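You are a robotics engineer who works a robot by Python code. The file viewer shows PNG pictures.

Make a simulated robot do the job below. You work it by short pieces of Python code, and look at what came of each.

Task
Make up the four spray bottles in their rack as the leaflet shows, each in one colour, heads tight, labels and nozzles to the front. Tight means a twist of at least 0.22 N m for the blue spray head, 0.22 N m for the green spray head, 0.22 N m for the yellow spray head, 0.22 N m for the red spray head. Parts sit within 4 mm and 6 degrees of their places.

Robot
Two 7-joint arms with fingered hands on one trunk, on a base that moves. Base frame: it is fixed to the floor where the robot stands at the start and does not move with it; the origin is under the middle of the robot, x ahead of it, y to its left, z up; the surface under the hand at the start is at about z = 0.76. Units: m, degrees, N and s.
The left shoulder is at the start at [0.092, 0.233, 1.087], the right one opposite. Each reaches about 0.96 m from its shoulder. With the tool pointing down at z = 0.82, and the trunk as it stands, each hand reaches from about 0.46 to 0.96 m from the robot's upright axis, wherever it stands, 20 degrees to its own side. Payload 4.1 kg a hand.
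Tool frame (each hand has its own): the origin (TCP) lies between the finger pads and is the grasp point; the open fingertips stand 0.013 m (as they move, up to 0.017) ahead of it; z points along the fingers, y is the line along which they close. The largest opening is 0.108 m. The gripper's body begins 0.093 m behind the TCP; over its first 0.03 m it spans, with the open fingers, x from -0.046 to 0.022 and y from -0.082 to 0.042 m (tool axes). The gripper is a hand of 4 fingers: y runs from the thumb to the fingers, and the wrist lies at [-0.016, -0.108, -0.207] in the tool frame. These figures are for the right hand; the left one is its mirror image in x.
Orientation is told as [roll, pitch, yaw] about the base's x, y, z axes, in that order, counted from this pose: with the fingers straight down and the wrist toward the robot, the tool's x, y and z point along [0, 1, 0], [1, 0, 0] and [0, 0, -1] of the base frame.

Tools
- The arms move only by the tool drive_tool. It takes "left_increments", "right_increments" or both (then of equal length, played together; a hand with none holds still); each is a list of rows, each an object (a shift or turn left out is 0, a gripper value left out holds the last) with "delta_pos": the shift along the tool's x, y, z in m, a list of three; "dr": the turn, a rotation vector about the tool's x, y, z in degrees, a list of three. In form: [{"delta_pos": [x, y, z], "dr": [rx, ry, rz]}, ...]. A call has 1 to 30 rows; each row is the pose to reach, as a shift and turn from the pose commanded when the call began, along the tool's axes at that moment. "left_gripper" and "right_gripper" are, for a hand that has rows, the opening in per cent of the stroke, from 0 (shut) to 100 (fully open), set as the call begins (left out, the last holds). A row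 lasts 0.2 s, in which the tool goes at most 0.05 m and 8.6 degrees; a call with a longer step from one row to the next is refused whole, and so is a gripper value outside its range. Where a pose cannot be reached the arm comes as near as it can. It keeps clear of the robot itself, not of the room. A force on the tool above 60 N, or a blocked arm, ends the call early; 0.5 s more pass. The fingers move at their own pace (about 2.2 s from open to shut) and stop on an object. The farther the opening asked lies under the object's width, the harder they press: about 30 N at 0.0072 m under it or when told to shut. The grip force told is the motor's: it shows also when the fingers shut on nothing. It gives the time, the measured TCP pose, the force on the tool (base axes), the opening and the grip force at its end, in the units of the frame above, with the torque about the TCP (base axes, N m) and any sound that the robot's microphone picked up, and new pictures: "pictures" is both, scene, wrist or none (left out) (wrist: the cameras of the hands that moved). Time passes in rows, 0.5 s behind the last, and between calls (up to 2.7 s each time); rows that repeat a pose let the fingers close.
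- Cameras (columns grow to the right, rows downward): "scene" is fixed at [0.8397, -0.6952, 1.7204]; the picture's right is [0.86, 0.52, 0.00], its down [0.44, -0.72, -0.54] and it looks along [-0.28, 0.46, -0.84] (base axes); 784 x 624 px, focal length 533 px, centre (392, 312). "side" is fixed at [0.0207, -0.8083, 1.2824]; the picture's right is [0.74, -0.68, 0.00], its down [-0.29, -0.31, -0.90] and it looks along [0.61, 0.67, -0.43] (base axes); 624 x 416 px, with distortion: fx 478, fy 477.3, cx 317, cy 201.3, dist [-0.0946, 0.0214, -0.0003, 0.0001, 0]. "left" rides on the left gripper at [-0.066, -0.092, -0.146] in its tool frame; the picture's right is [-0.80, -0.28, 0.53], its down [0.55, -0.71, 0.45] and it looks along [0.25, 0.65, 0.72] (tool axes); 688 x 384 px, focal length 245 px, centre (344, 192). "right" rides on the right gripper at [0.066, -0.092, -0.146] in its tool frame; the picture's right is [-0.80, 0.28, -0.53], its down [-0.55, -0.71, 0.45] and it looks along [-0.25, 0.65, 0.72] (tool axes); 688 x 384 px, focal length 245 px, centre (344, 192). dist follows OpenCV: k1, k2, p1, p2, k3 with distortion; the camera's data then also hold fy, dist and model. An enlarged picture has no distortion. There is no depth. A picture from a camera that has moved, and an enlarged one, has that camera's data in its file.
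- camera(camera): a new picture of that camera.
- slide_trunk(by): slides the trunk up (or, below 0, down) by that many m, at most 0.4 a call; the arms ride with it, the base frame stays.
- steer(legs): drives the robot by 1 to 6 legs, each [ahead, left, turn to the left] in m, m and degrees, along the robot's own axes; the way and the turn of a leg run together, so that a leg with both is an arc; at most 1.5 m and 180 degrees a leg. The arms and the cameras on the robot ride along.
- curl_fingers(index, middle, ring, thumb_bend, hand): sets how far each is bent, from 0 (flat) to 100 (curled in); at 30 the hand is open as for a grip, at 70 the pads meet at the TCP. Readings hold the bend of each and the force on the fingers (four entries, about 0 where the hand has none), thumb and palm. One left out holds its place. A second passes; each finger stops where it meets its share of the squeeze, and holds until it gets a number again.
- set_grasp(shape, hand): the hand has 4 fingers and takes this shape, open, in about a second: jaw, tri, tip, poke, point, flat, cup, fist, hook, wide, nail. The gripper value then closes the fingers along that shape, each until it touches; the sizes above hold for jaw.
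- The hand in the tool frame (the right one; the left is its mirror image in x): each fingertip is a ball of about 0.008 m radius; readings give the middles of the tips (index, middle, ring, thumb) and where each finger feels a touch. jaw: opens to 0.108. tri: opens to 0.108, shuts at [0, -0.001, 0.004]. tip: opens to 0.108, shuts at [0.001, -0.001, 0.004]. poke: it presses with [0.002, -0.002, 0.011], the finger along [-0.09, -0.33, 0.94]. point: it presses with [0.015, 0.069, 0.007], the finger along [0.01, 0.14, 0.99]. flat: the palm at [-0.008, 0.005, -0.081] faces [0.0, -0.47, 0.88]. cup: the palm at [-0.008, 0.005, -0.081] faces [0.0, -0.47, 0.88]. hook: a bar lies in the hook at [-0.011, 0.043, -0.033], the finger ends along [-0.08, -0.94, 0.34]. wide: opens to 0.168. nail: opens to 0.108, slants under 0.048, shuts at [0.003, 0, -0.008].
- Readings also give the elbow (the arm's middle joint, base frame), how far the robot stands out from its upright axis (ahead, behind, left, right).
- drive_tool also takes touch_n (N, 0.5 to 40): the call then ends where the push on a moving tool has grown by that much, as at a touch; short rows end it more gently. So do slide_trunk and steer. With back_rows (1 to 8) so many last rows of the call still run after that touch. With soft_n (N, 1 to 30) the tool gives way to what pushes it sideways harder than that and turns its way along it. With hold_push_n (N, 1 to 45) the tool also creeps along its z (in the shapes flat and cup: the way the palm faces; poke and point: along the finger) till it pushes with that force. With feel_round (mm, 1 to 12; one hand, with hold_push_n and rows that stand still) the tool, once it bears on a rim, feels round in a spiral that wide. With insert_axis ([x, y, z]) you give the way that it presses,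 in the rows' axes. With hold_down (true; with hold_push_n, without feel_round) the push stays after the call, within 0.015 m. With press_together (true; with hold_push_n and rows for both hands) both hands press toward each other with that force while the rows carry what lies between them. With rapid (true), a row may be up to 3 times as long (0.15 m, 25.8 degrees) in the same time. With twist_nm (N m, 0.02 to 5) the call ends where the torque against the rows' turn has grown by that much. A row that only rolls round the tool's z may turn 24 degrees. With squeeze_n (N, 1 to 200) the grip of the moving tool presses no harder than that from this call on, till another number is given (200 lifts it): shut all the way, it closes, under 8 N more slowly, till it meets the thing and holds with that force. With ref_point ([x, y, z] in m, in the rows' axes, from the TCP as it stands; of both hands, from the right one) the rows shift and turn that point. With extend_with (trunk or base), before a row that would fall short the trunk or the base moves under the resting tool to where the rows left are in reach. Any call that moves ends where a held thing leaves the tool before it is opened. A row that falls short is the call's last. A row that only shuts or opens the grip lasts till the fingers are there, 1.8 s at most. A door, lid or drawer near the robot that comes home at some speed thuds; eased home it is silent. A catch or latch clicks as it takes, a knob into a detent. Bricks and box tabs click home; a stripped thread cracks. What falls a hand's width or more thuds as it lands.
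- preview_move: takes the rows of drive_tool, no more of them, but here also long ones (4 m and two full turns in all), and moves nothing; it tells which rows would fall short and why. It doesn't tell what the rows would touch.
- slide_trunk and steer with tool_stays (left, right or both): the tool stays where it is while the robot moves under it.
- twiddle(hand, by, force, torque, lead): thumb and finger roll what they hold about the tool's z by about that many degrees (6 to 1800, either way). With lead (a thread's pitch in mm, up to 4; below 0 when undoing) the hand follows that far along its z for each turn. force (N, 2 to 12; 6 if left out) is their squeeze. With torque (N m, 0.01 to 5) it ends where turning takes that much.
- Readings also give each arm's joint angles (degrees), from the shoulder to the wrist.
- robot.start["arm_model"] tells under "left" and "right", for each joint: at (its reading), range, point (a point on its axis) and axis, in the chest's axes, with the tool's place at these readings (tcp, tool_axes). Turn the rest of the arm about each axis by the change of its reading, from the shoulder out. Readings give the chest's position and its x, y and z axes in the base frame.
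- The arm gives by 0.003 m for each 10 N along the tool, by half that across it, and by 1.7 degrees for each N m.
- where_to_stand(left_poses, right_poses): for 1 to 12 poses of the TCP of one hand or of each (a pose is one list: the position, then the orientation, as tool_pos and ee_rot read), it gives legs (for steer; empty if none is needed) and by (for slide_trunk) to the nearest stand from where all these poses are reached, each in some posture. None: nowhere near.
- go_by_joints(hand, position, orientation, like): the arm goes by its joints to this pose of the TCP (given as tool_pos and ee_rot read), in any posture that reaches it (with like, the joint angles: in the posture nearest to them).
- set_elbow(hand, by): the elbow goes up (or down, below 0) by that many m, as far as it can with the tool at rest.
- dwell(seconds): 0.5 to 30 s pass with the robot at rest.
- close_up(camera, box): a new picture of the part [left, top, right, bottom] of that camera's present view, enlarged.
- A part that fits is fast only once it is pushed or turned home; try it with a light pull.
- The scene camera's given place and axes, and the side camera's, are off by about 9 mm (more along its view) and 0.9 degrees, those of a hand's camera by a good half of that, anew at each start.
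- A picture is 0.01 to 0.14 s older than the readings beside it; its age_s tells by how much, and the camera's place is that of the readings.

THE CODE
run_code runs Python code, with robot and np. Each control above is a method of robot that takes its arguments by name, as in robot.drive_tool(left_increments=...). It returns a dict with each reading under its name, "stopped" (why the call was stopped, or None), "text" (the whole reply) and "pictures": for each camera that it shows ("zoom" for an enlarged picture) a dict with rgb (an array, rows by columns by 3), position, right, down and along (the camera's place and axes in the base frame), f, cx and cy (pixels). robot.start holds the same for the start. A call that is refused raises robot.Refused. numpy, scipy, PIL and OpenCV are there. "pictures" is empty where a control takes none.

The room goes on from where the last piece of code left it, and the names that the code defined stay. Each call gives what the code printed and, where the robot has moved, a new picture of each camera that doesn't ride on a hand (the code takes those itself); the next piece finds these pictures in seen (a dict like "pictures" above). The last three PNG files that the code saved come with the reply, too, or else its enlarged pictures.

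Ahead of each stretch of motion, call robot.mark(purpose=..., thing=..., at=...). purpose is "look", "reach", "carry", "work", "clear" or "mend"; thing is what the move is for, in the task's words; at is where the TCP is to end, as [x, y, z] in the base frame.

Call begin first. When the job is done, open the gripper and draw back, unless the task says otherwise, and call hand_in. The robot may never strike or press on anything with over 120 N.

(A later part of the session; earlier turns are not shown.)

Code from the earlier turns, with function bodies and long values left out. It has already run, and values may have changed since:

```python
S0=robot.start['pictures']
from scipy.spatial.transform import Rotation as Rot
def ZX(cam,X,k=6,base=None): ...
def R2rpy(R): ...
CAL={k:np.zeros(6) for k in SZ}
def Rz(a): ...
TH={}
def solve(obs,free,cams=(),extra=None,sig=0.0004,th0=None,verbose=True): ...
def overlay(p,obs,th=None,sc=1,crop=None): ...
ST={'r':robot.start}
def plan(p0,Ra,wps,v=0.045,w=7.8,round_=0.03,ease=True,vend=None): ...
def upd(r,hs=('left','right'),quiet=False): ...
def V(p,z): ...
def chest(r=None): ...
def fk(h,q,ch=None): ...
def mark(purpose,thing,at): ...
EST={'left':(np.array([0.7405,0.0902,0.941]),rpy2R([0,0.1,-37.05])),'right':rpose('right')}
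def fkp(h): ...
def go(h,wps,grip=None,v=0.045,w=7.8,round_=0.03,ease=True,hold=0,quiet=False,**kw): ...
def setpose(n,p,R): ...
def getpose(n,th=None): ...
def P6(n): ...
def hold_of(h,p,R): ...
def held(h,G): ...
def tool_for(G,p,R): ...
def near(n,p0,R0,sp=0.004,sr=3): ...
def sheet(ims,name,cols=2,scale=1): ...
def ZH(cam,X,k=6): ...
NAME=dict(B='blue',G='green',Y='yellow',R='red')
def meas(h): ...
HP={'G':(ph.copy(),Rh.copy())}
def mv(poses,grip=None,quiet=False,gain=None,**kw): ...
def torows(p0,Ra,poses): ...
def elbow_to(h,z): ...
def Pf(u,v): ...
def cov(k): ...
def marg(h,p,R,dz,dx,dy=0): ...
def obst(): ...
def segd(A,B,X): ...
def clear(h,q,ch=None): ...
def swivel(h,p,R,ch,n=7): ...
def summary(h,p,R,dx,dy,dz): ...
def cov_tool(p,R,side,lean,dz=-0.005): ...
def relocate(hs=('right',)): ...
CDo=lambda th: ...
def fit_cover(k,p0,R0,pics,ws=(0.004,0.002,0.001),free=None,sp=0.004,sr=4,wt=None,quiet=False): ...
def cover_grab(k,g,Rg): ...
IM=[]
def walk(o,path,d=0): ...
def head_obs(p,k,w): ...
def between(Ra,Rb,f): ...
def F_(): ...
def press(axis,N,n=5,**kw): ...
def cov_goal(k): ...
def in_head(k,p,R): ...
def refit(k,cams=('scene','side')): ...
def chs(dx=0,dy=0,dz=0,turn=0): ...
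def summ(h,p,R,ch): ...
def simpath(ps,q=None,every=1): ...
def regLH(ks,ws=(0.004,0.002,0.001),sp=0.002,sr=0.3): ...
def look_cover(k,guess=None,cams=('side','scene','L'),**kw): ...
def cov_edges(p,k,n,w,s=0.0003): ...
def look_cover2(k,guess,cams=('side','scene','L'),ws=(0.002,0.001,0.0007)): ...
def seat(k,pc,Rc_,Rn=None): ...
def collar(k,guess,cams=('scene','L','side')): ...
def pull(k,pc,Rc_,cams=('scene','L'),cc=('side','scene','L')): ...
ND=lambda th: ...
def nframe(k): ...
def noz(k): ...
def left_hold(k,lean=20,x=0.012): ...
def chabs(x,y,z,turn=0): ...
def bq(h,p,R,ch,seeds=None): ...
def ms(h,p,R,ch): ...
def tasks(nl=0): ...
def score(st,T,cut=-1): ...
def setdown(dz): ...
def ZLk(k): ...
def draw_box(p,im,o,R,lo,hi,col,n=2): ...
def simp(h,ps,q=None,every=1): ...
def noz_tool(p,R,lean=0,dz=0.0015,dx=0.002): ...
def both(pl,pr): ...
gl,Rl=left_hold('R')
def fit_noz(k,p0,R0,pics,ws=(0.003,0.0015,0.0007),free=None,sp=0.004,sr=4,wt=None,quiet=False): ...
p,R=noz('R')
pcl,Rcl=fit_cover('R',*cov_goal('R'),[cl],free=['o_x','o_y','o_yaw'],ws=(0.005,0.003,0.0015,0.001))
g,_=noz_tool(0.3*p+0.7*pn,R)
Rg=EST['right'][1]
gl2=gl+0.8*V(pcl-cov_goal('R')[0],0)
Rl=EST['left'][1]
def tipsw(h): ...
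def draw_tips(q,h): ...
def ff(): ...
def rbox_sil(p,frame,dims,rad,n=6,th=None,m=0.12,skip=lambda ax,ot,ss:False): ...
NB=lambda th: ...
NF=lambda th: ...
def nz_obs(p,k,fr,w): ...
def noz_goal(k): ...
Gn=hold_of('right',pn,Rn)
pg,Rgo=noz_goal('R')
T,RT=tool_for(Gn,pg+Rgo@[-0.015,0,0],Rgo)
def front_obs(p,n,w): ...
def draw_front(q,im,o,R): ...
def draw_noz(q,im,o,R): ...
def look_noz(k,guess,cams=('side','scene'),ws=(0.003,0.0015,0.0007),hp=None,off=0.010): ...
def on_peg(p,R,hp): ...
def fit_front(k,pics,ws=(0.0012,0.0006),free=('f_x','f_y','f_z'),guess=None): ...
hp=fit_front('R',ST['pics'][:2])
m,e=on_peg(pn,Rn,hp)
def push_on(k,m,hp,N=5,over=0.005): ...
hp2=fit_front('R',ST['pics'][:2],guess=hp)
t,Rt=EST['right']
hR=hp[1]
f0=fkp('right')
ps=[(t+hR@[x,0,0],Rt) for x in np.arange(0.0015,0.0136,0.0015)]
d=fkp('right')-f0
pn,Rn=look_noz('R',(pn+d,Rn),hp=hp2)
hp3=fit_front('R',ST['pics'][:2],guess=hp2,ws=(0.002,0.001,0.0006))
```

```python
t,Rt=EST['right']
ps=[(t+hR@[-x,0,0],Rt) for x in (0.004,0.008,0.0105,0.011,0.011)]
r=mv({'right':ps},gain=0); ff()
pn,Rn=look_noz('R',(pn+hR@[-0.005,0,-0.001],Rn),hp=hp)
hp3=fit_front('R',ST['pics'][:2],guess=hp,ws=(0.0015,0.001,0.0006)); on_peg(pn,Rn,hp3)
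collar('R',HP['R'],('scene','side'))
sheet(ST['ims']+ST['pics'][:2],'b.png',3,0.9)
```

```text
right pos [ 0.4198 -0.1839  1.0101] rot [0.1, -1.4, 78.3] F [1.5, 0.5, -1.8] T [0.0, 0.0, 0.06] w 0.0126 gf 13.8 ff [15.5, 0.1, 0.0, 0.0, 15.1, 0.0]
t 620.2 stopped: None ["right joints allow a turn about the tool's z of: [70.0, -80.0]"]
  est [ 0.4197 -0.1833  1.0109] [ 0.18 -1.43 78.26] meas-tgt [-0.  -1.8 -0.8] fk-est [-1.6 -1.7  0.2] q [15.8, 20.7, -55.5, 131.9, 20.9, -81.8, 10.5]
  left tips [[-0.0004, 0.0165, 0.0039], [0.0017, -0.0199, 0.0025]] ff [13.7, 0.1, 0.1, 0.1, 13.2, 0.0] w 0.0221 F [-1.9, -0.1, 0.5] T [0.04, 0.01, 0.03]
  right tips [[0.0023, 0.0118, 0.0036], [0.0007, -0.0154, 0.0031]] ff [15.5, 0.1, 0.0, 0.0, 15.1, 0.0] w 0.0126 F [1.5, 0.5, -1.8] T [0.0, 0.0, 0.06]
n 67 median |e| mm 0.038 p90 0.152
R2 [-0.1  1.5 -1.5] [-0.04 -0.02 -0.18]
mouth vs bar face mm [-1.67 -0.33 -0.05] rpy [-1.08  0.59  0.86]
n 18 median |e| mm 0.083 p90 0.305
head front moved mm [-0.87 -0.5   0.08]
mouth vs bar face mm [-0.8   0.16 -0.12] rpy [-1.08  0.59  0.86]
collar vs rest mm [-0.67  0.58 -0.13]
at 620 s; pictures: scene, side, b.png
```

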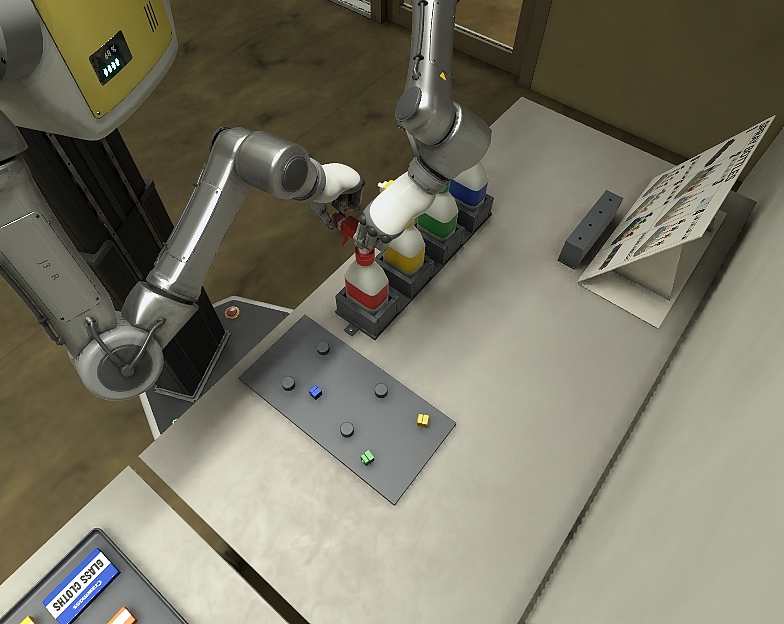

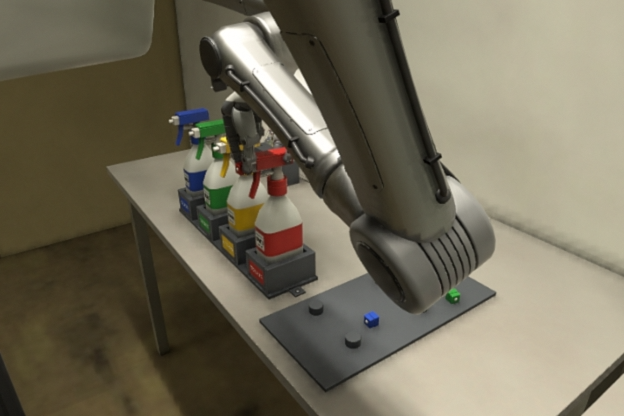

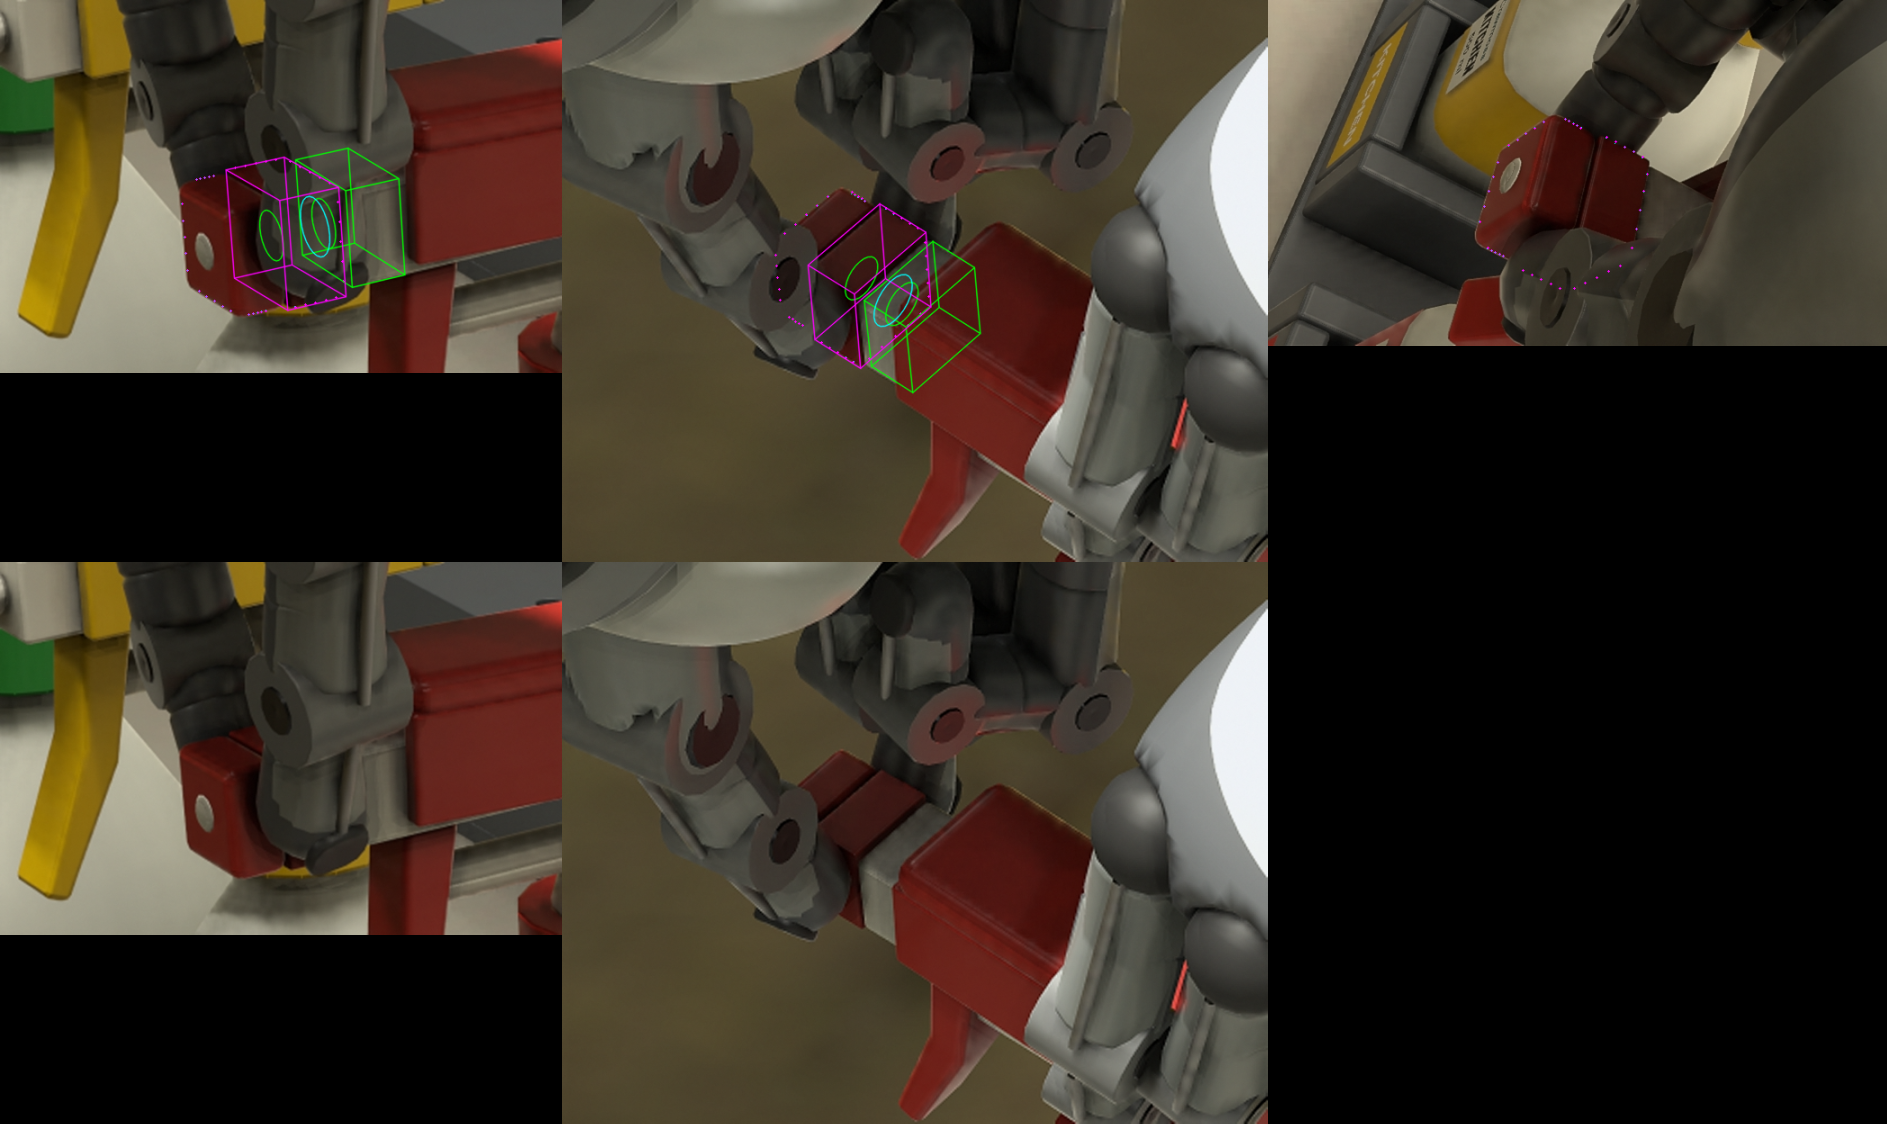

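```python
def next_pair(prev_k,k,run=True):
    global g,Rg,gl,Rl,p,R,pn,Rn,pcl
    p,R=noz(k); g,Rg=noz_tool(p,R); Rg=Rz(-2.5)@Rg; gl,Rl=left_hold(k)
    t,Rt=EST['right']; tl,Rtl=EST['left']; hR=noz_goal(prev_k)[1]
    a0=t+hR@[-0.012,-0.004,0.028]
    w=[(a0,Rt),(np.array([0.425,-0.30,1.04]),between(Rt,Rg,0.2)),(g+[-0.3*(g[0]-0.48),0.0,0.13],between(Rt,Rg,0.9)),(g+[0,0,0.03],Rg)]
    pr=plan(t,Rt,w[1:] and w,round_=0.02)
    pl=plan(tl,Rtl,[(tl+[0.004,0,0.042],Rtl),(gl+[0.004,-0.01,0.044],Rl),(gl+[0.004,0,0.033],Rl)],v=0.03,round_=0.015)
    tx=both(pl,pr); print(len(pr),len(pl),tx[:100]); simp('right',pr+[(g,Rg)],every=3); simp('left',pl+[(gl,Rl)],every=4)
    if not run: return
    assert tx.startswith('every')
    mark('clear',NAME[prev_k]+' nozzle',a0)
    mv({'left':[EST['left']]*2,'right':[EST['right']]*2},{'left':39,'right':30},quiet=True); ff()
    mark('reach',NAME[k]+' nozzle',g)
    r=mv({'left':pl,'right':pr})
    IM.clear()
    c=ZH('right',p,5); pn,Rn=fit_noz(k,p,R,[c],free=['o_x','o_y','o_yaw'])
    cl=ZH('left',cov_goal(k)[0]+[-0.01,0,-0.01],2.5); pcl,Rcl=fit_cover(k,*cov_goal(k),[cl],free=['o_x','o_y','o_yaw'],ws=(0.005,0.003,0.0015,0.001))
    X=noz_goal(prev_k)[0]+[0.015,0,0]
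    sheet([c,cl,ZX('side',X,8),ZX('scene',X,8)]+IM,'a.png',3,0.8)
next_pair('R','Y')
```

```text
14 8 every row is in reach
left fingertips at the last pose, as now bent (base frame): [[0.51, -0.094, 1.
r [ 0.413 -0.186  1.027] [ 17.  20. -55. 134.  21. -85.  12.] 0.0 [ 0.34 -0.59  1.07] 0.124
r [ 0.426 -0.292  1.038] [  -1.   10.  -27.  143.   31. -103.  -21.] 0.0 [ 0.22 -0.57  1.04] 0.191
r [ 0.527 -0.324  0.979] [  7.  16. -16. 124.  48. -95. -39.] 0.0 [ 0.28 -0.6   1.05] 0.171
r [ 0.632 -0.349  0.915] [ 18.  20. -14.  96.  58. -90. -60.] 0.0 [ 0.36 -0.6   1.08] 0.204
r [ 0.696 -0.351  0.825] [ 30.  18. -16.  63.  62. -79. -80.] 0.0 [ 0.42 -0.55  1.12] 0.239
r [ 0.704 -0.351  0.783] [ 35.  16. -17.  46.  64. -73. -90.] 0.0 [ 0.45 -0.53  1.13] 0.243
l [ 0.496 -0.195  1.023] [ 73.  34. -86.  97. 119. -58. -46.] 0.0 [0.39 0.13 1.35] 0.104
l [ 0.509 -0.124  1.054] [ 73.  42. -83.  96. 123. -65. -52.] 0.0 [0.36 0.17 1.37] 0.131
l [ 0.51  -0.077  1.011] [ 69.  43. -83.  90. 123. -66. -59.] 0.0 [0.35 0.19 1.35] 0.092
  left tips [[0.0003, 0.029, 0.0042], [0.002, -0.0299, 0.0027]] ff [0.1, 0.0, 0.0, 0.0, 0.0, 0.0] w 0.0431 F [0.8, 0.1, -0.3] T [0.02, 0.02, 0.01]
  right tips [[0.0009, 0.0235, 0.0058], [-0.0022, -0.0248, 0.0028]] ff [0.0, 0.0, 0.1, 0.0, 0.1, 0.0] w 0.0313 F [-0.2, 0.1, 0.1] T [0.04, -0.01, -0.02]
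left pos [ 0.5124 -0.0784  1.0463] rot [-19.7, -0.3, -96.8] F [0.0, 0.1, -0.2] T [0.0, -0.02, 0.0] w 0.0431 gf 0.0 ff [0.0, 0.0, 0.0, 0.0, 0.0, 0.0]
right pos [ 0.7047 -0.3516  0.8122] rot [-0.1, -0.1, 105.6] F [-0.2, 0.2, 0.0] T [-0.01, 0.03, 0.02] w 0.0312 gf 0.1 ff [0.0, 0.1, 0.0, 0.0, 0.1, 0.0]
t 625.6 stopped: None ["left joints allow a turn about the tool's z of: [130.0, -200.0]", "right joints allow a turn about the tool's z of: [110.0, -30.0]"]
  est [ 0.5139 -0.0776  1.0449] [-19.88  -0.11 -96.93] meas-tgt [-1.1 -1.2  1.7] fk-est [-4.2 -0.   2.9] q [71.5, 45.3, -82.1, 94.5, 124.2, -66.8, -56.7]
  est [ 0.7047 -0.3511  0.8127] [ -0.08  -0.05 105.63] meas-tgt [ 0.9 -0.8 -1. ] fk-est [-2.4  0.1  2.3] q [33.1, 24.0, -29.2, 59.5, 73.8, -70.8, -80.0]
n 38 median |e| mm 0.183 p90 0.254
nozzle [ 0.7015 -0.3512  0.778 ] rpy [ 0.    0.   18.52] vs guess [-1.1  0.7  0. ]
n 24 median |e| mm 0.190 p90 0.673
cover [ 0.487  -0.0731  1.0178] rpy [ 0.    0.   -7.52] vs guess [-0.2  0.5  0. ]
at 626 s; pictures: scene, side, a.png
```

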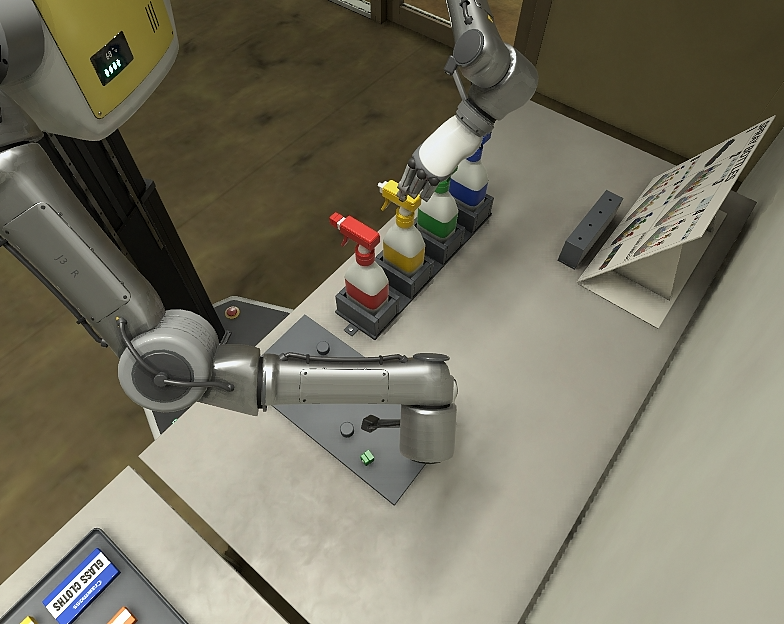

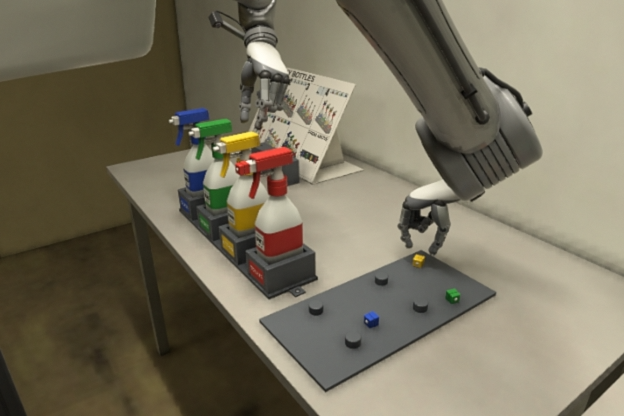

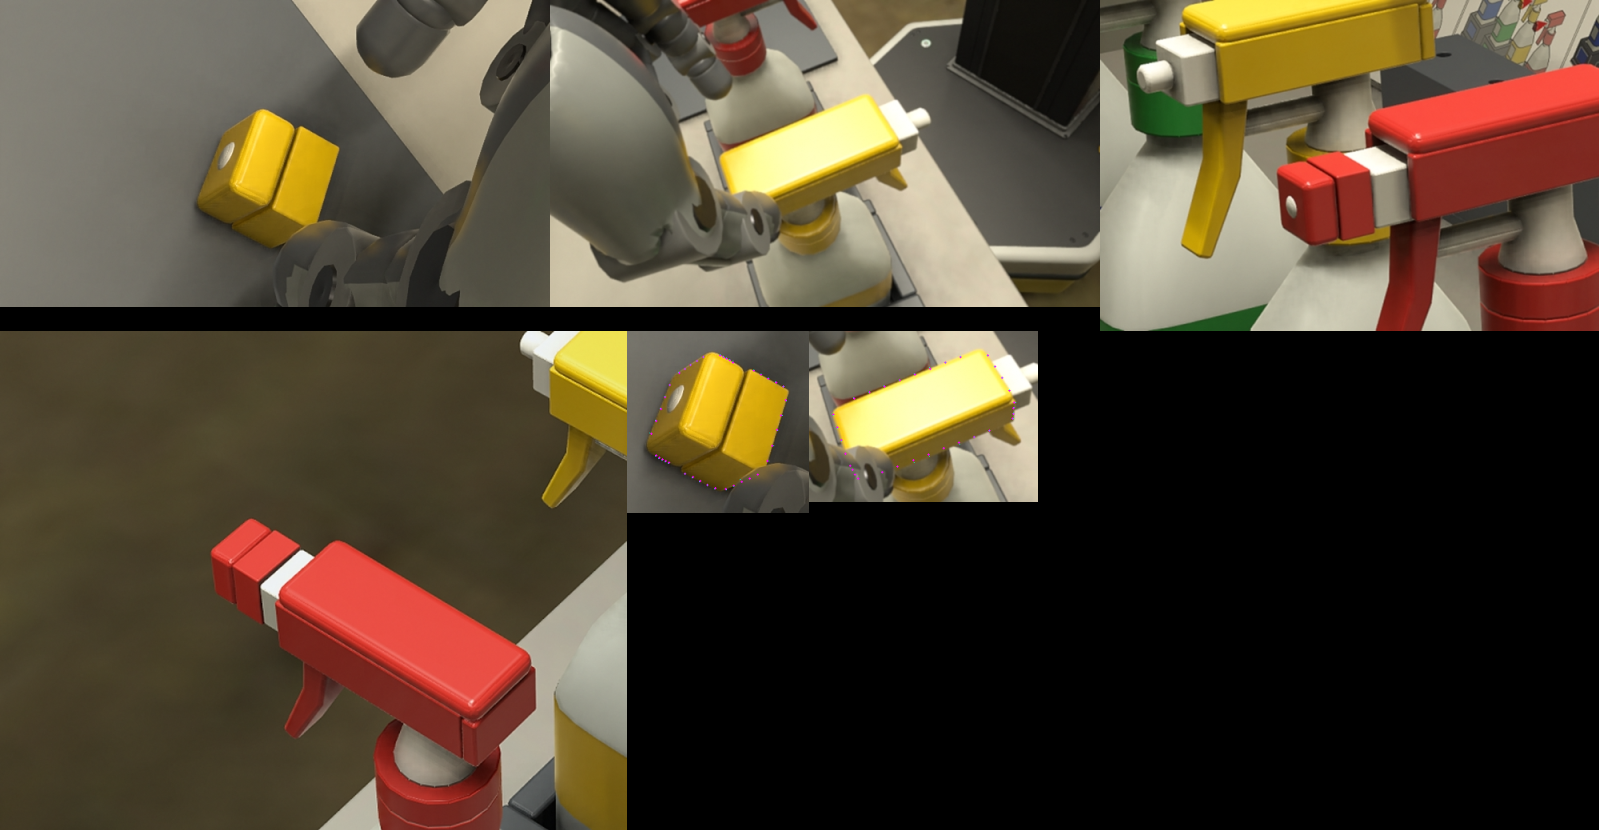

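```python
def take_pair(k):
    global g,gl2,pn,Rn,Gn,pg,Rgo,T,RT
    g,_=noz_tool(0.3*p+0.7*pn,R); Rg=EST['right'][1]
    gl2=gl+0.8*V(pcl-cov_goal(k)[0],0); Rl=EST['left'][1]
    pr=plan(*EST['right'],[(g,Rg)],v=0.02); pl=plan(*EST['left'],[(gl2+[0,0,0.012],Rl),(gl2,Rl)],v=0.02,round_=0.01)
    r=mv({'left':pl,'right':pr},quiet=True); IM.clear()
    c=ZH('right',p,5); p1,R1=fit_noz(k,pn,Rn,[c],free=['o_x','o_y','o_yaw'])
    print('nozzle in tool',(hold_of('right',p1,R1)[0]*1000).round(1)); assert np.linalg.norm(p1-pn)<0.003
    r=mv({'left':[EST['left']]*3,'right':[EST['right']]*3},{'left':0,'right':0},squeeze_n=14,quiet=True); ff()
    if min(r['left_finger forces'][4],r['right_finger forces'][4])<6: r=upd(robot.dwell(seconds=0.5),quiet=True); ff()
    IM.clear(); s_=ZX('side',p,10); c=ZH('right',p,5); cl=ZH('left',gl,4); s2=ZX('side',gl+[-0.03,0,0],7)
    pn,Rn=fit_noz(k,p,Rz(1.5)@R,[s_,c],wt={'right':0.0004})
    Gn=hold_of('right',pn,Rn); print(Gn[0])
    sheet([draw_tips(s_,'right'),draw_tips(c,'right'),draw_tips(s2,'left'),draw_tips(cl,'left')]+IM[:2],'a.png',3,0.8)
    pg,Rgo=noz_goal(k); T,RT=tool_for(Gn,pg+Rgo@[-0.015,0,0],Rgo); print(T,R2rpy(RT))
take_pair('Y')
t,Rt=EST['right']
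wps=[(t+[0,0,0.04],Rt),(np.array([0.59,-0.34,1.0]),between(Rt,RT,0.4)),(np.array([0.455,-0.23,1.065]),between(Rt,RT,0.85)),(T+Rgo@[-0.012,-0.035,0.03],RT),(T+Rgo@[-0.006,0,0.003],RT),(T,RT)]
ps=plan(t,Rt,wps,round_=0.025); tx=robot.preview_move(right_increments=torows(t,Rt,ps+[(T+Rgo@[0.025,0,0],RT)]))['text']; print(len(ps),tx[:100]); simp('right',ps,every=2)
```

```text
n 40 median |e| mm 0.165 p90 0.272
nozzle [ 0.7017 -0.3524  0.778 ] rpy [ 0.    0.   18.52] vs guess [ 0.2 -1.2  0. ]
nozzle in tool [ 2.5 -1.5  5.1]
  left tips [[0.0005, 0.0167, 0.0039], [0.0006, -0.0205, 0.0038]] ff [12.6, 0.0, 0.0, 0.1, 12.6, 0.0] w 0.0234 F [0.4, 0.7, 1.0] T [0.0, 0.0, 0.0]
  right tips [[0.0017, 0.012, 0.0041], [0.0004, -0.0163, 0.0033]] ff [13.2, 0.0, 0.0, 0.0, 13.2, 0.0] w 0.0122 F [0.9, -0.1, 0.0] T [0.0, -0.03, 0.01]
n 58 median |e| mm 0.153 p90 0.376
nozzle [ 0.7005 -0.3535  0.7794] rpy [-3.59 -0.4  16.15] vs guess [-2.1 -1.6  1.4]
[ 0.0039 -0.0023  0.0037]
[ 0.423  -0.0637  1.0073] [ 0.3295 -3.6262 82.4837]
16 every row is in reach
right fingertips at the last pose, as now bent (base frame): [[0.448, -0.054, 
r [ 0.704 -0.35   0.803] [ 34.  23. -29.  55.  74. -70. -83.] 0.0 [ 0.45 -0.56  1.14] 0.246
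r [ 0.669 -0.347  0.877] [ 26.  29. -27.  83.  70. -75. -63.] 0.0 [ 0.42 -0.62  1.12] 0.219
r [ 0.622 -0.343  0.951] [ 20.  32. -24. 104.  67. -79. -47.] 0.0 [ 0.39 -0.66  1.12] 0.206
r [ 0.569 -0.323  1.01 ] [ 16.  32. -24. 121.  62. -83. -31.] 0.0 [ 0.37 -0.67  1.11] 0.199
r [ 0.505 -0.271  1.041] [ 15.  26. -30. 132.  50. -87. -16.] 0.0 [ 0.34 -0.64  1.09] 0.173
r [ 0.449 -0.212  1.061] [ 15.  18. -39. 136.  35. -92.  -4.] 0.0 [ 0.33 -0.58  1.06] 0.162
r [ 0.419 -0.131  1.044] [ 17.   8. -49. 128.  23. -89.   0.] 0.0 [ 0.31 -0.51  1.06] 0.123
r [ 0.416 -0.07   1.015] [ 18.   2. -53. 117.  19. -83.   1.] 0.0 [ 0.31 -0.47  1.06] 0.092
r [ 0.423 -0.064  1.007] [ 19.   2. -53. 114.  19. -81.   0.] 0.0 [ 0.31 -0.47  1.06] 0.085
at 630 s; pictures: scene, side, a.png
```

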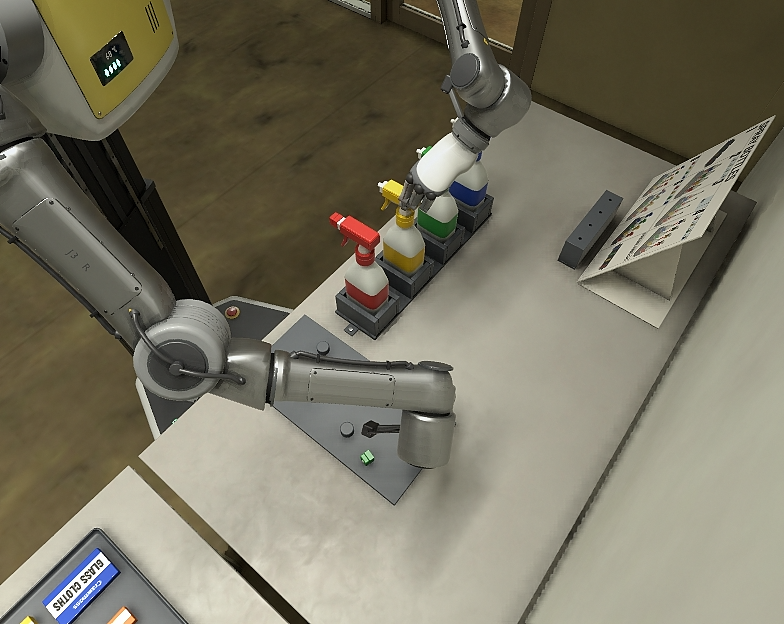

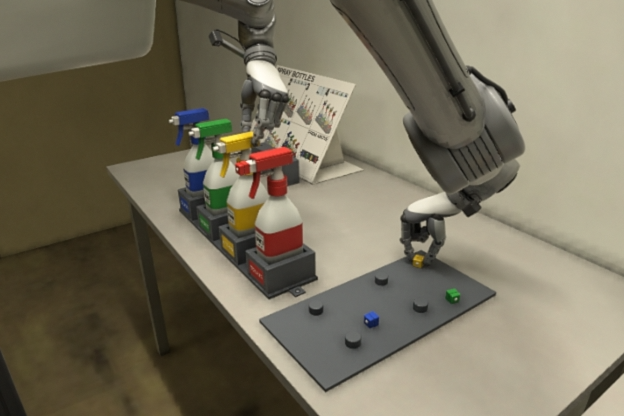

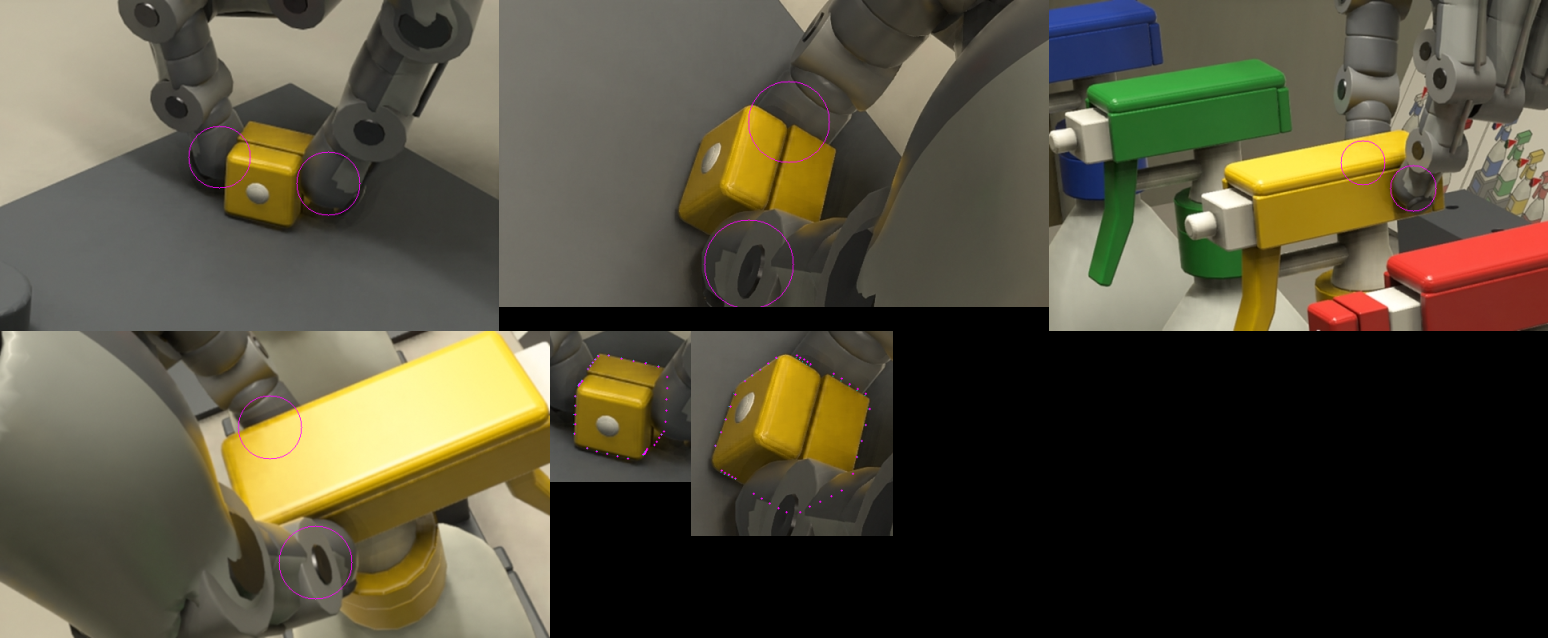

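```python
def noz_inhand(k,guess,cams=('side',)):
    pics=[ZX(cam,guess[0],12) for cam in cams]
    pr=ZH('right',guess[0],5); pr['cam']='R2'; CAL['R2']=CAL['right'].copy(); c0=CAL['R2'].copy()
    setpose('o',*guess); nr=near('o',*guess,0.002,3)
    for w in(0.002,0.001,0.0006):
        O=[o for q in pics+[pr] for o in nz_obs(q,k,lambda th:getpose('o',th),w)]
        for o in O: o['s']=0.00012 if o['p'] is pr else 0.0002
        solve([o for o in O if len(o['idx'])],P6('o'),['R2'],lambda th,cal:nr(th,cal)+list((cal['R2'][:3]-c0[:3])/0.0015)+list((cal['R2'][3:]-c0[3:])/np.radians(0.25)),verbose=w==0.0006)
    p_,R_=getpose('o'); print('nozzle',p_,Rot.from_matrix(R_).as_euler('xyz',degrees=True).round(2),'R2',((CAL['R2']-c0)[:3]*1000).round(1)); return p_,R_
p2,R2_=noz_inhand('Y',(p,Rn))
Gn=hold_of('right',(pn+p2)/2,R2_); T,RT=tool_for(Gn,pg+Rgo@[-0.015,0,0],Rgo); print(T,R2rpy(RT))
def sight(q,X,h='right'):
    x,R_,pts,_=fk(h,q,chest()); out=[]
    for cam in('side','scene'):
        c=S0[cam]['position']; L=np.linspace(c,X,60)
        out.append(round(min(segd(pts[1],pts[3],L)-0.06,segd(pts[3],pts[3]+1e-4,L)-0.08,segd(pts[3],pts[5],L)-0.045,segd(pts[5],pts[6],L)-0.05),3))
    return out
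for k in 'YGB':
    T_,RT_=tool_for(Gn,noz_goal(k)[0]+[-0.012,0,0],noz_goal(k)[1])
    print(k,[(m,round(q[2]),round(el[2],2),c,sight(q,noz_goal(k)[0])) for m,c,q,el in swivel('right',T_,RT_,chest(),7)])
print(ST['r']['right_elbow'],[(m,round(q[2]),round(el[2],3)) for m,c,q,el in swivel('right',*EST['right'],chest(),7)])
```

```text
n 58 median |e| mm 0.046 p90 0.164
nozzle [ 0.7011 -0.353   0.779 ] [-3.26  1.11 17.1 ] R2 [ 0.4 -0.3  0. ]
[ 0.4226 -0.0639  1.0076] [-1.1314 -3.3237 81.5358]
Y [(27, -91, np.float64(1.23), np.float64(0.086), [np.float64(0.085), np.float64(0.039)]), (27, -87, np.float64(1.21), np.float64(0.086), [np.float64(0.085), np.float64(0.039)]), (27, -83, np.float64(1.19), np.float64(0.086), [np.float64(0.085), np.float64(0.039)]), (27, -80, np.float64(1.17), np.float64(0.086), [np.float64(0.085), np.float64(0.039)]), (27, -76, np.float64(1.15), np.float64(0.086), [np.float64(0.085), np.float64(0.039)]), (27, -73, np.float64(1.14), np.float64(0.086), [np.float64(0.085), np.float64(0.039)]), (27, -70, np.float64(1.12), np.float64(0.086), [np.float64(0.085), np.float64(0.039)])]
G [(32, -91, np.float64(1.26), np.float64(0.087), [np.float64(0.087), np.float64(0.043)]), (31, -88, np.float64(1.24), np.float64(0.087), [np.float64(0.087), np.float64(0.043)]), (30, -84, np.float64(1.22), np.float64(0.087), [np.float64(0.087), np.float64(0.043)]), (29, -80, np.float64(1.2), np.float64(0.087), [np.float64(0.087), np.float64(0.043)]), (28, -77, np.float64(1.18), np.float64(0.087), [np.float64(0.087), np.float64(0.043)]), (26, -74, np.float64(1.17), np.float64(0.087), [np.float64(0.087), np.float64(0.043)]), (25, -70, np.float64(1.15), np.float64(0.087), [np.float64(0.087), np.float64(0.043)])]
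B [(15, -95, np.float64(1.3), np.float64(0.086), [np.float64(0.09), np.float64(0.045)]), (14, -91, np.float64(1.28), np.float64(0.086), [np.float64(0.09), np.float64(0.045)]), (14, -86, np.float64(1.27), np.float64(0.086), [np.float64(0.09), np.float64(0.045)]), (13, -81, np.float64(1.25), np.float64(0.086), [np.float64(0.09), np.float64(0.045)]), (11, -77, np.float64(1.23), np.float64(0.086), [np.float64(0.09), np.float64(0.045)]), (10, -72, np.float64(1.22), np.float64(0.086), [np.float64(0.09), np.float64(0.045)]), (8, -67, np.float64(1.2), np.float64(0.086), [np.float64(0.079), np.float64(0.045)])]
[0.4476, -0.5577, 1.1395] [(43, -76, np.float64(1.214)), (45, -71, np.float64(1.206)), (46, -65, np.float64(1.196)), (46, -59, np.float64(1.186)), (47, -53, np.float64(1.175)), (47, -46, np.float64(1.164)), (46, -39, np.float64(1.154))]
at 630 s; pictures: 1651_zoom.png, 1653_zoom.png
```

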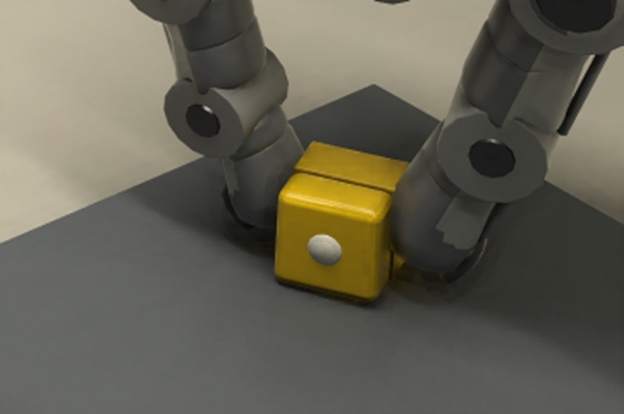

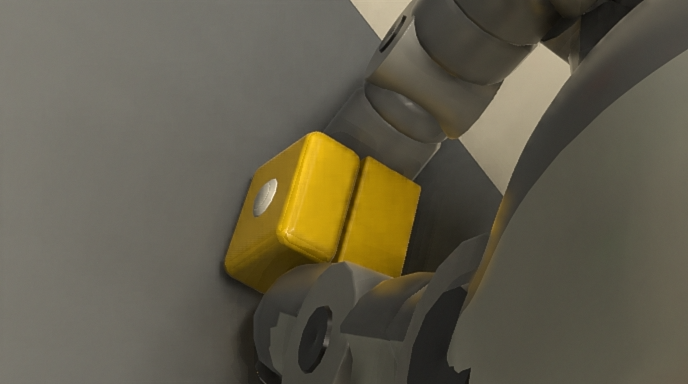

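```python
def carry_noz(k,wps):
    global pn,Rn,hp,m,e
    t,Rt=EST['right']; ps=plan(t,Rt,wps,round_=0.025)
    q=simp('right',ps,every=30); s=sight(q,pg); print('sight',s)
    mark('carry',NAME[k]+' nozzle',tool_for(Gn,pg,Rgo)[0])
    if s[0]<0.012:
        elbow_to('right',ST['r']['right_elbow'][2]+0.045); q=simp('right',ps,every=30); print('sight',sight(q,pg))
    tx=robot.preview_move(right_increments=torows(t,Rt,ps+[(T+Rgo@[0.025,0,0],RT)]))['text']; assert tx.startswith('every'),tx
    r=mv({'right':ps}); ff(); print(r['right_elbow'])
    pn,Rn=look_noz(k,held('right',Gn))
    hp=fit_front(k,ST['pics'][:2],ws=(0.002,0.001,0.0006)); m,e=on_peg(pn,Rn,hp)
    ims=[]
    for q in ST['pics'][:2]:
        im=overlay(q,ST['fo']); draw_front(q,im,*hp); draw_noz(q,im,pn,Rn); ims.append(im)
    sheet(ims+ST['ims'][2:]+ST['pics'][:2],'b.png',3,0.9)
t,Rt=EST['right']
wps=[(t+[0,0,0.04],Rt),(np.array([0.59,-0.34,1.0]),between(Rt,RT,0.4)),(np.array([0.455,-0.23,1.065]),between(Rt,RT,0.85)),(T+Rgo@[-0.012,-0.035,0.03],RT),(T+Rgo@[-0.006,0,0.003],RT),(T,RT)]
carry_noz('Y',wps)
```

```text
r [ 0.704 -0.35   0.803] [ 34.  23. -29.  55.  74. -70. -83.] 0.0 [ 0.45 -0.56  1.14] 0.246
r [ 0.423 -0.064  1.008] [ 18.   2. -53. 115.  16. -82.   1.] 0.0 [ 0.31 -0.47  1.06] 0.086
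sight [np.float64(0.004), np.float64(0.041)]
elbow [0.4881, -0.5806, 1.179] [41.6, 29.5, -55.3, 51.8, 97.8, -55.6, -84.3] None [1.1482 0.2459 0.1326]
r [ 0.704 -0.35   0.803] [ 42.  32. -56.  56.  97. -56. -81.] 0.0 [ 0.49 -0.59  1.19] 0.246
r [ 0.423 -0.064  1.008] [ 33.  14. -67. 116.  22. -72.  22.] 0.0 [ 0.41 -0.51  1.11] 0.086
sight [np.float64(0.084), np.float64(0.041)]
right pos [ 0.4226 -0.0645  1.0062] rot [-1.3, -3.3, 81.5] F [-0.9, 0.3, 0.5] T [0.02, 0.01, -0.01] w 0.0111 gf 13.7 ff [14.3, 0.0, 0.0, 0.0, 14.1, 0.1]
t 635.2 stopped: None ["right joints allow a turn about the tool's z of: [60.0, -80.0]"]
  est [ 0.4225 -0.0648  1.0074] [-1.21 -3.26 81.58] meas-tgt [-0.2 -2.1 -0.5] fk-est [-2.1  0.4  0.7] q [36.1, 16.2, -70.6, 116.6, 21.8, -70.2, 26.5]
  left tips [[0.0005, 0.0167, 0.0039], [0.0006, -0.0205, 0.0038]] ff [12.3, 0.1, 0.0, 0.0, 12.3, 0.0] w 0.023 F [0.6, 0.0, 0.1] T [-0.02, 0.01, -0.02]
  right tips [[0.0034, 0.0118, 0.0047], [0.0004, -0.0163, 0.0033]] ff [14.3, 0.0, 0.0, 0.0, 14.1, 0.1] w 0.0111 F [-0.9, 0.3, 0.5] T [0.02, 0.01, -0.01]
[0.4302, -0.5141, 1.1212]
n 70 median |e| mm 0.073 p90 0.256
R2 [-0.2  0.5 -1. ] [ 0.06  0.01 -0.09]
mouth vs bar face mm [-15.29   0.49  -3.07] rpy [0.2  1.11 7.88]
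n 31 median |e| mm 0.066 p90 0.332
head front moved mm [ 0.02 -0.27  0.17]
mouth vs bar face mm [-15.3    0.75  -3.24] rpy [0.2  1.11 7.88]
at 635 s; pictures: scene, side, b.png
```

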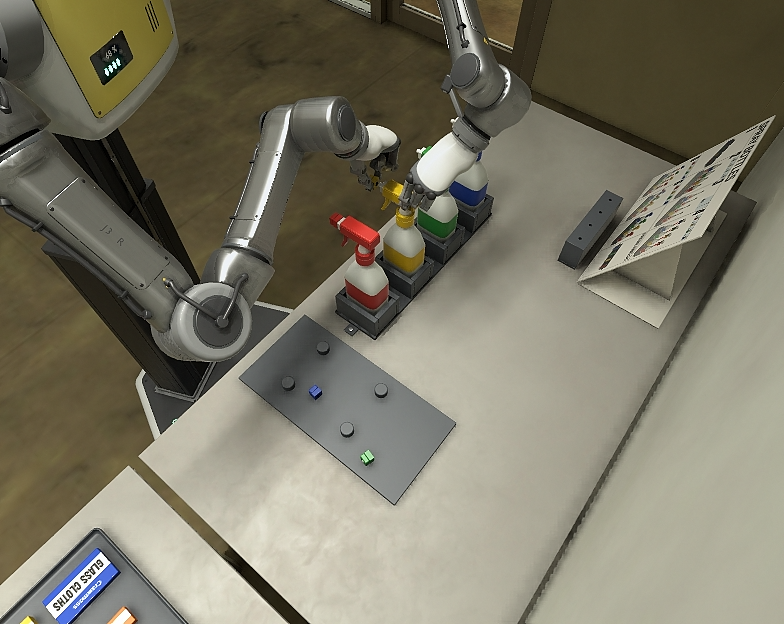

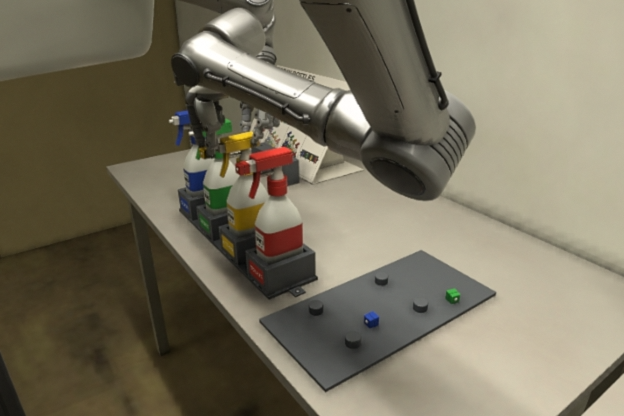

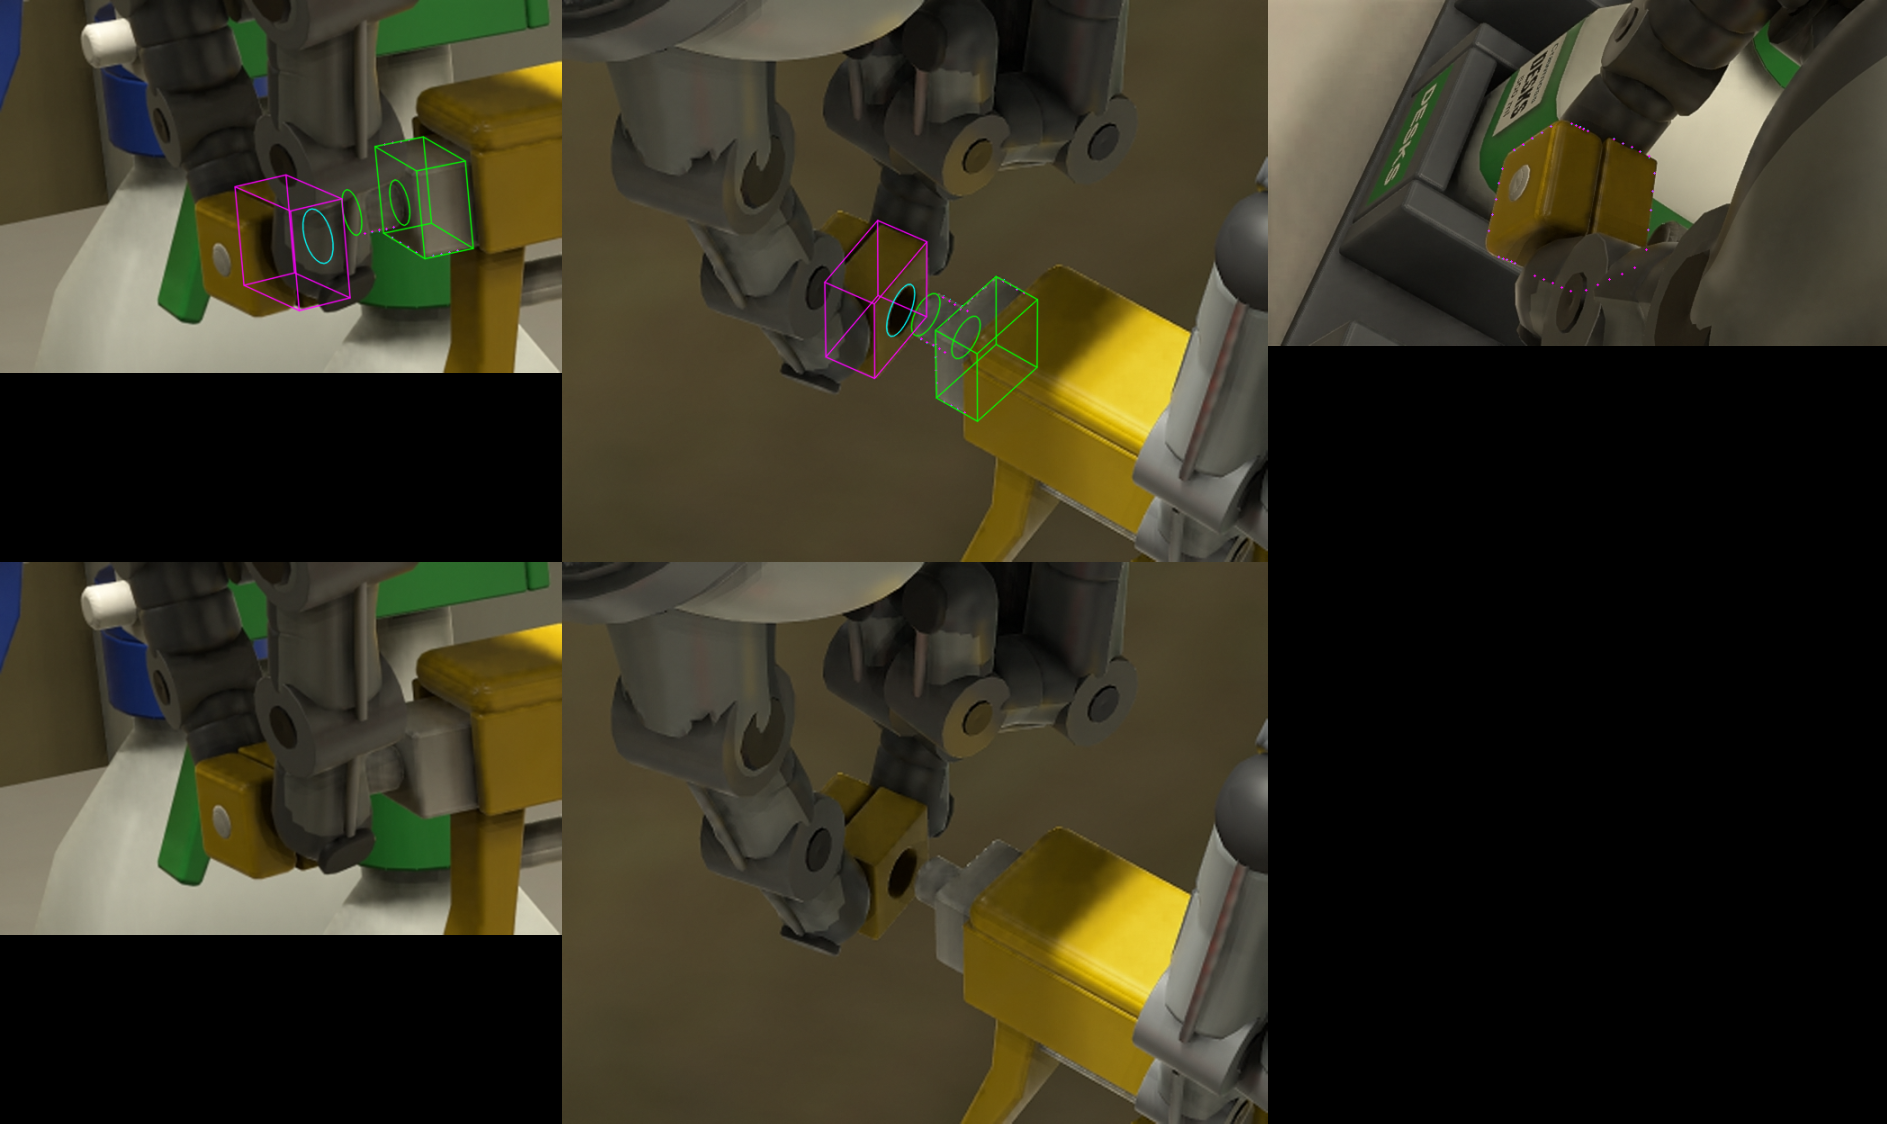

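```python
def align(k,gap=0.013):
    global pn,Rn,hp,m,e,Gn
    Gn=hold_of('right',pn,Rn); o,hR=hp
    tgt=o+hR@[-0.0547-gap-TH['nz_L']/2,0,-0.008]
    T,RT=tool_for(Gn,tgt,hR)
    r=go('right',[(T,RT)],v=0.01,w=4,gain=0); ff()
    pn,Rn=look_noz(k,held('right',Gn),hp=hp)
    hp=fit_front(k,ST['pics'][:2],guess=hp); m,e=on_peg(pn,Rn,hp)
    ims=[]
    for q in ST['pics'][:2]:
        im=overlay(q,ST['fo']); draw_front(q,im,*hp); draw_noz(q,im,pn,Rn); ims.append(im)
    sheet(ims+ST['ims'][2:]+ST['pics'][:2],'a.png',3,0.9)
align('Y')
```

```text
right pos [ 0.4252 -0.0635  1.0093] rot [-2.3, -3.1, 73.9] F [0.1, 0.6, 1.1] T [0.04, -0.01, 0.01] w 0.0111 gf 14.1 ff [14.5, 0.0, 0.0, 0.0, 14.5, 0.0]
t 636.5 stopped: None ["right joints allow a turn about the tool's z of: [50.0, -90.0]"]
  est [ 0.4247 -0.065   1.0105] [-2.34 -3.24 73.76] meas-tgt [-0.2  0.  -1. ] fk-est [-2.1  0.4  0.8] q [33.9, 13.9, -70.6, 116.7, 14.4, -75.2, 32.4]
  left tips [[0.0005, 0.0167, 0.0039], [0.0006, -0.0205, 0.0038]] ff [12.3, 0.0, 0.0, 0.0, 12.3, 0.0] w 0.023 F [0.7, 0.1, 0.0] T [0.01, 0.01, -0.03]
  right tips [[0.0014, 0.0118, 0.0056], [0.0004, -0.0163, 0.0033]] ff [14.5, 0.0, 0.0, 0.0, 14.5, 0.0] w 0.0111 F [0.1, 0.6, 1.1] T [0.04, -0.01, 0.01]
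n 71 median |e| mm 0.072 p90 0.228
R2 [-0.5  0.1  0. ] [ 0.02 -0.07 -0.15]
mouth vs bar face mm [-12.6    0.43  -0.5 ] rpy [ 0.59  0.53 -2.63]
n 33 median |e| mm 0.089 p90 0.287
head front moved mm [0.07 0.03 0.06]
mouth vs bar face mm [-12.67   0.4   -0.56] rpy [ 0.59  0.53 -2.63]
at 637 s; pictures: scene, side, a.png
```

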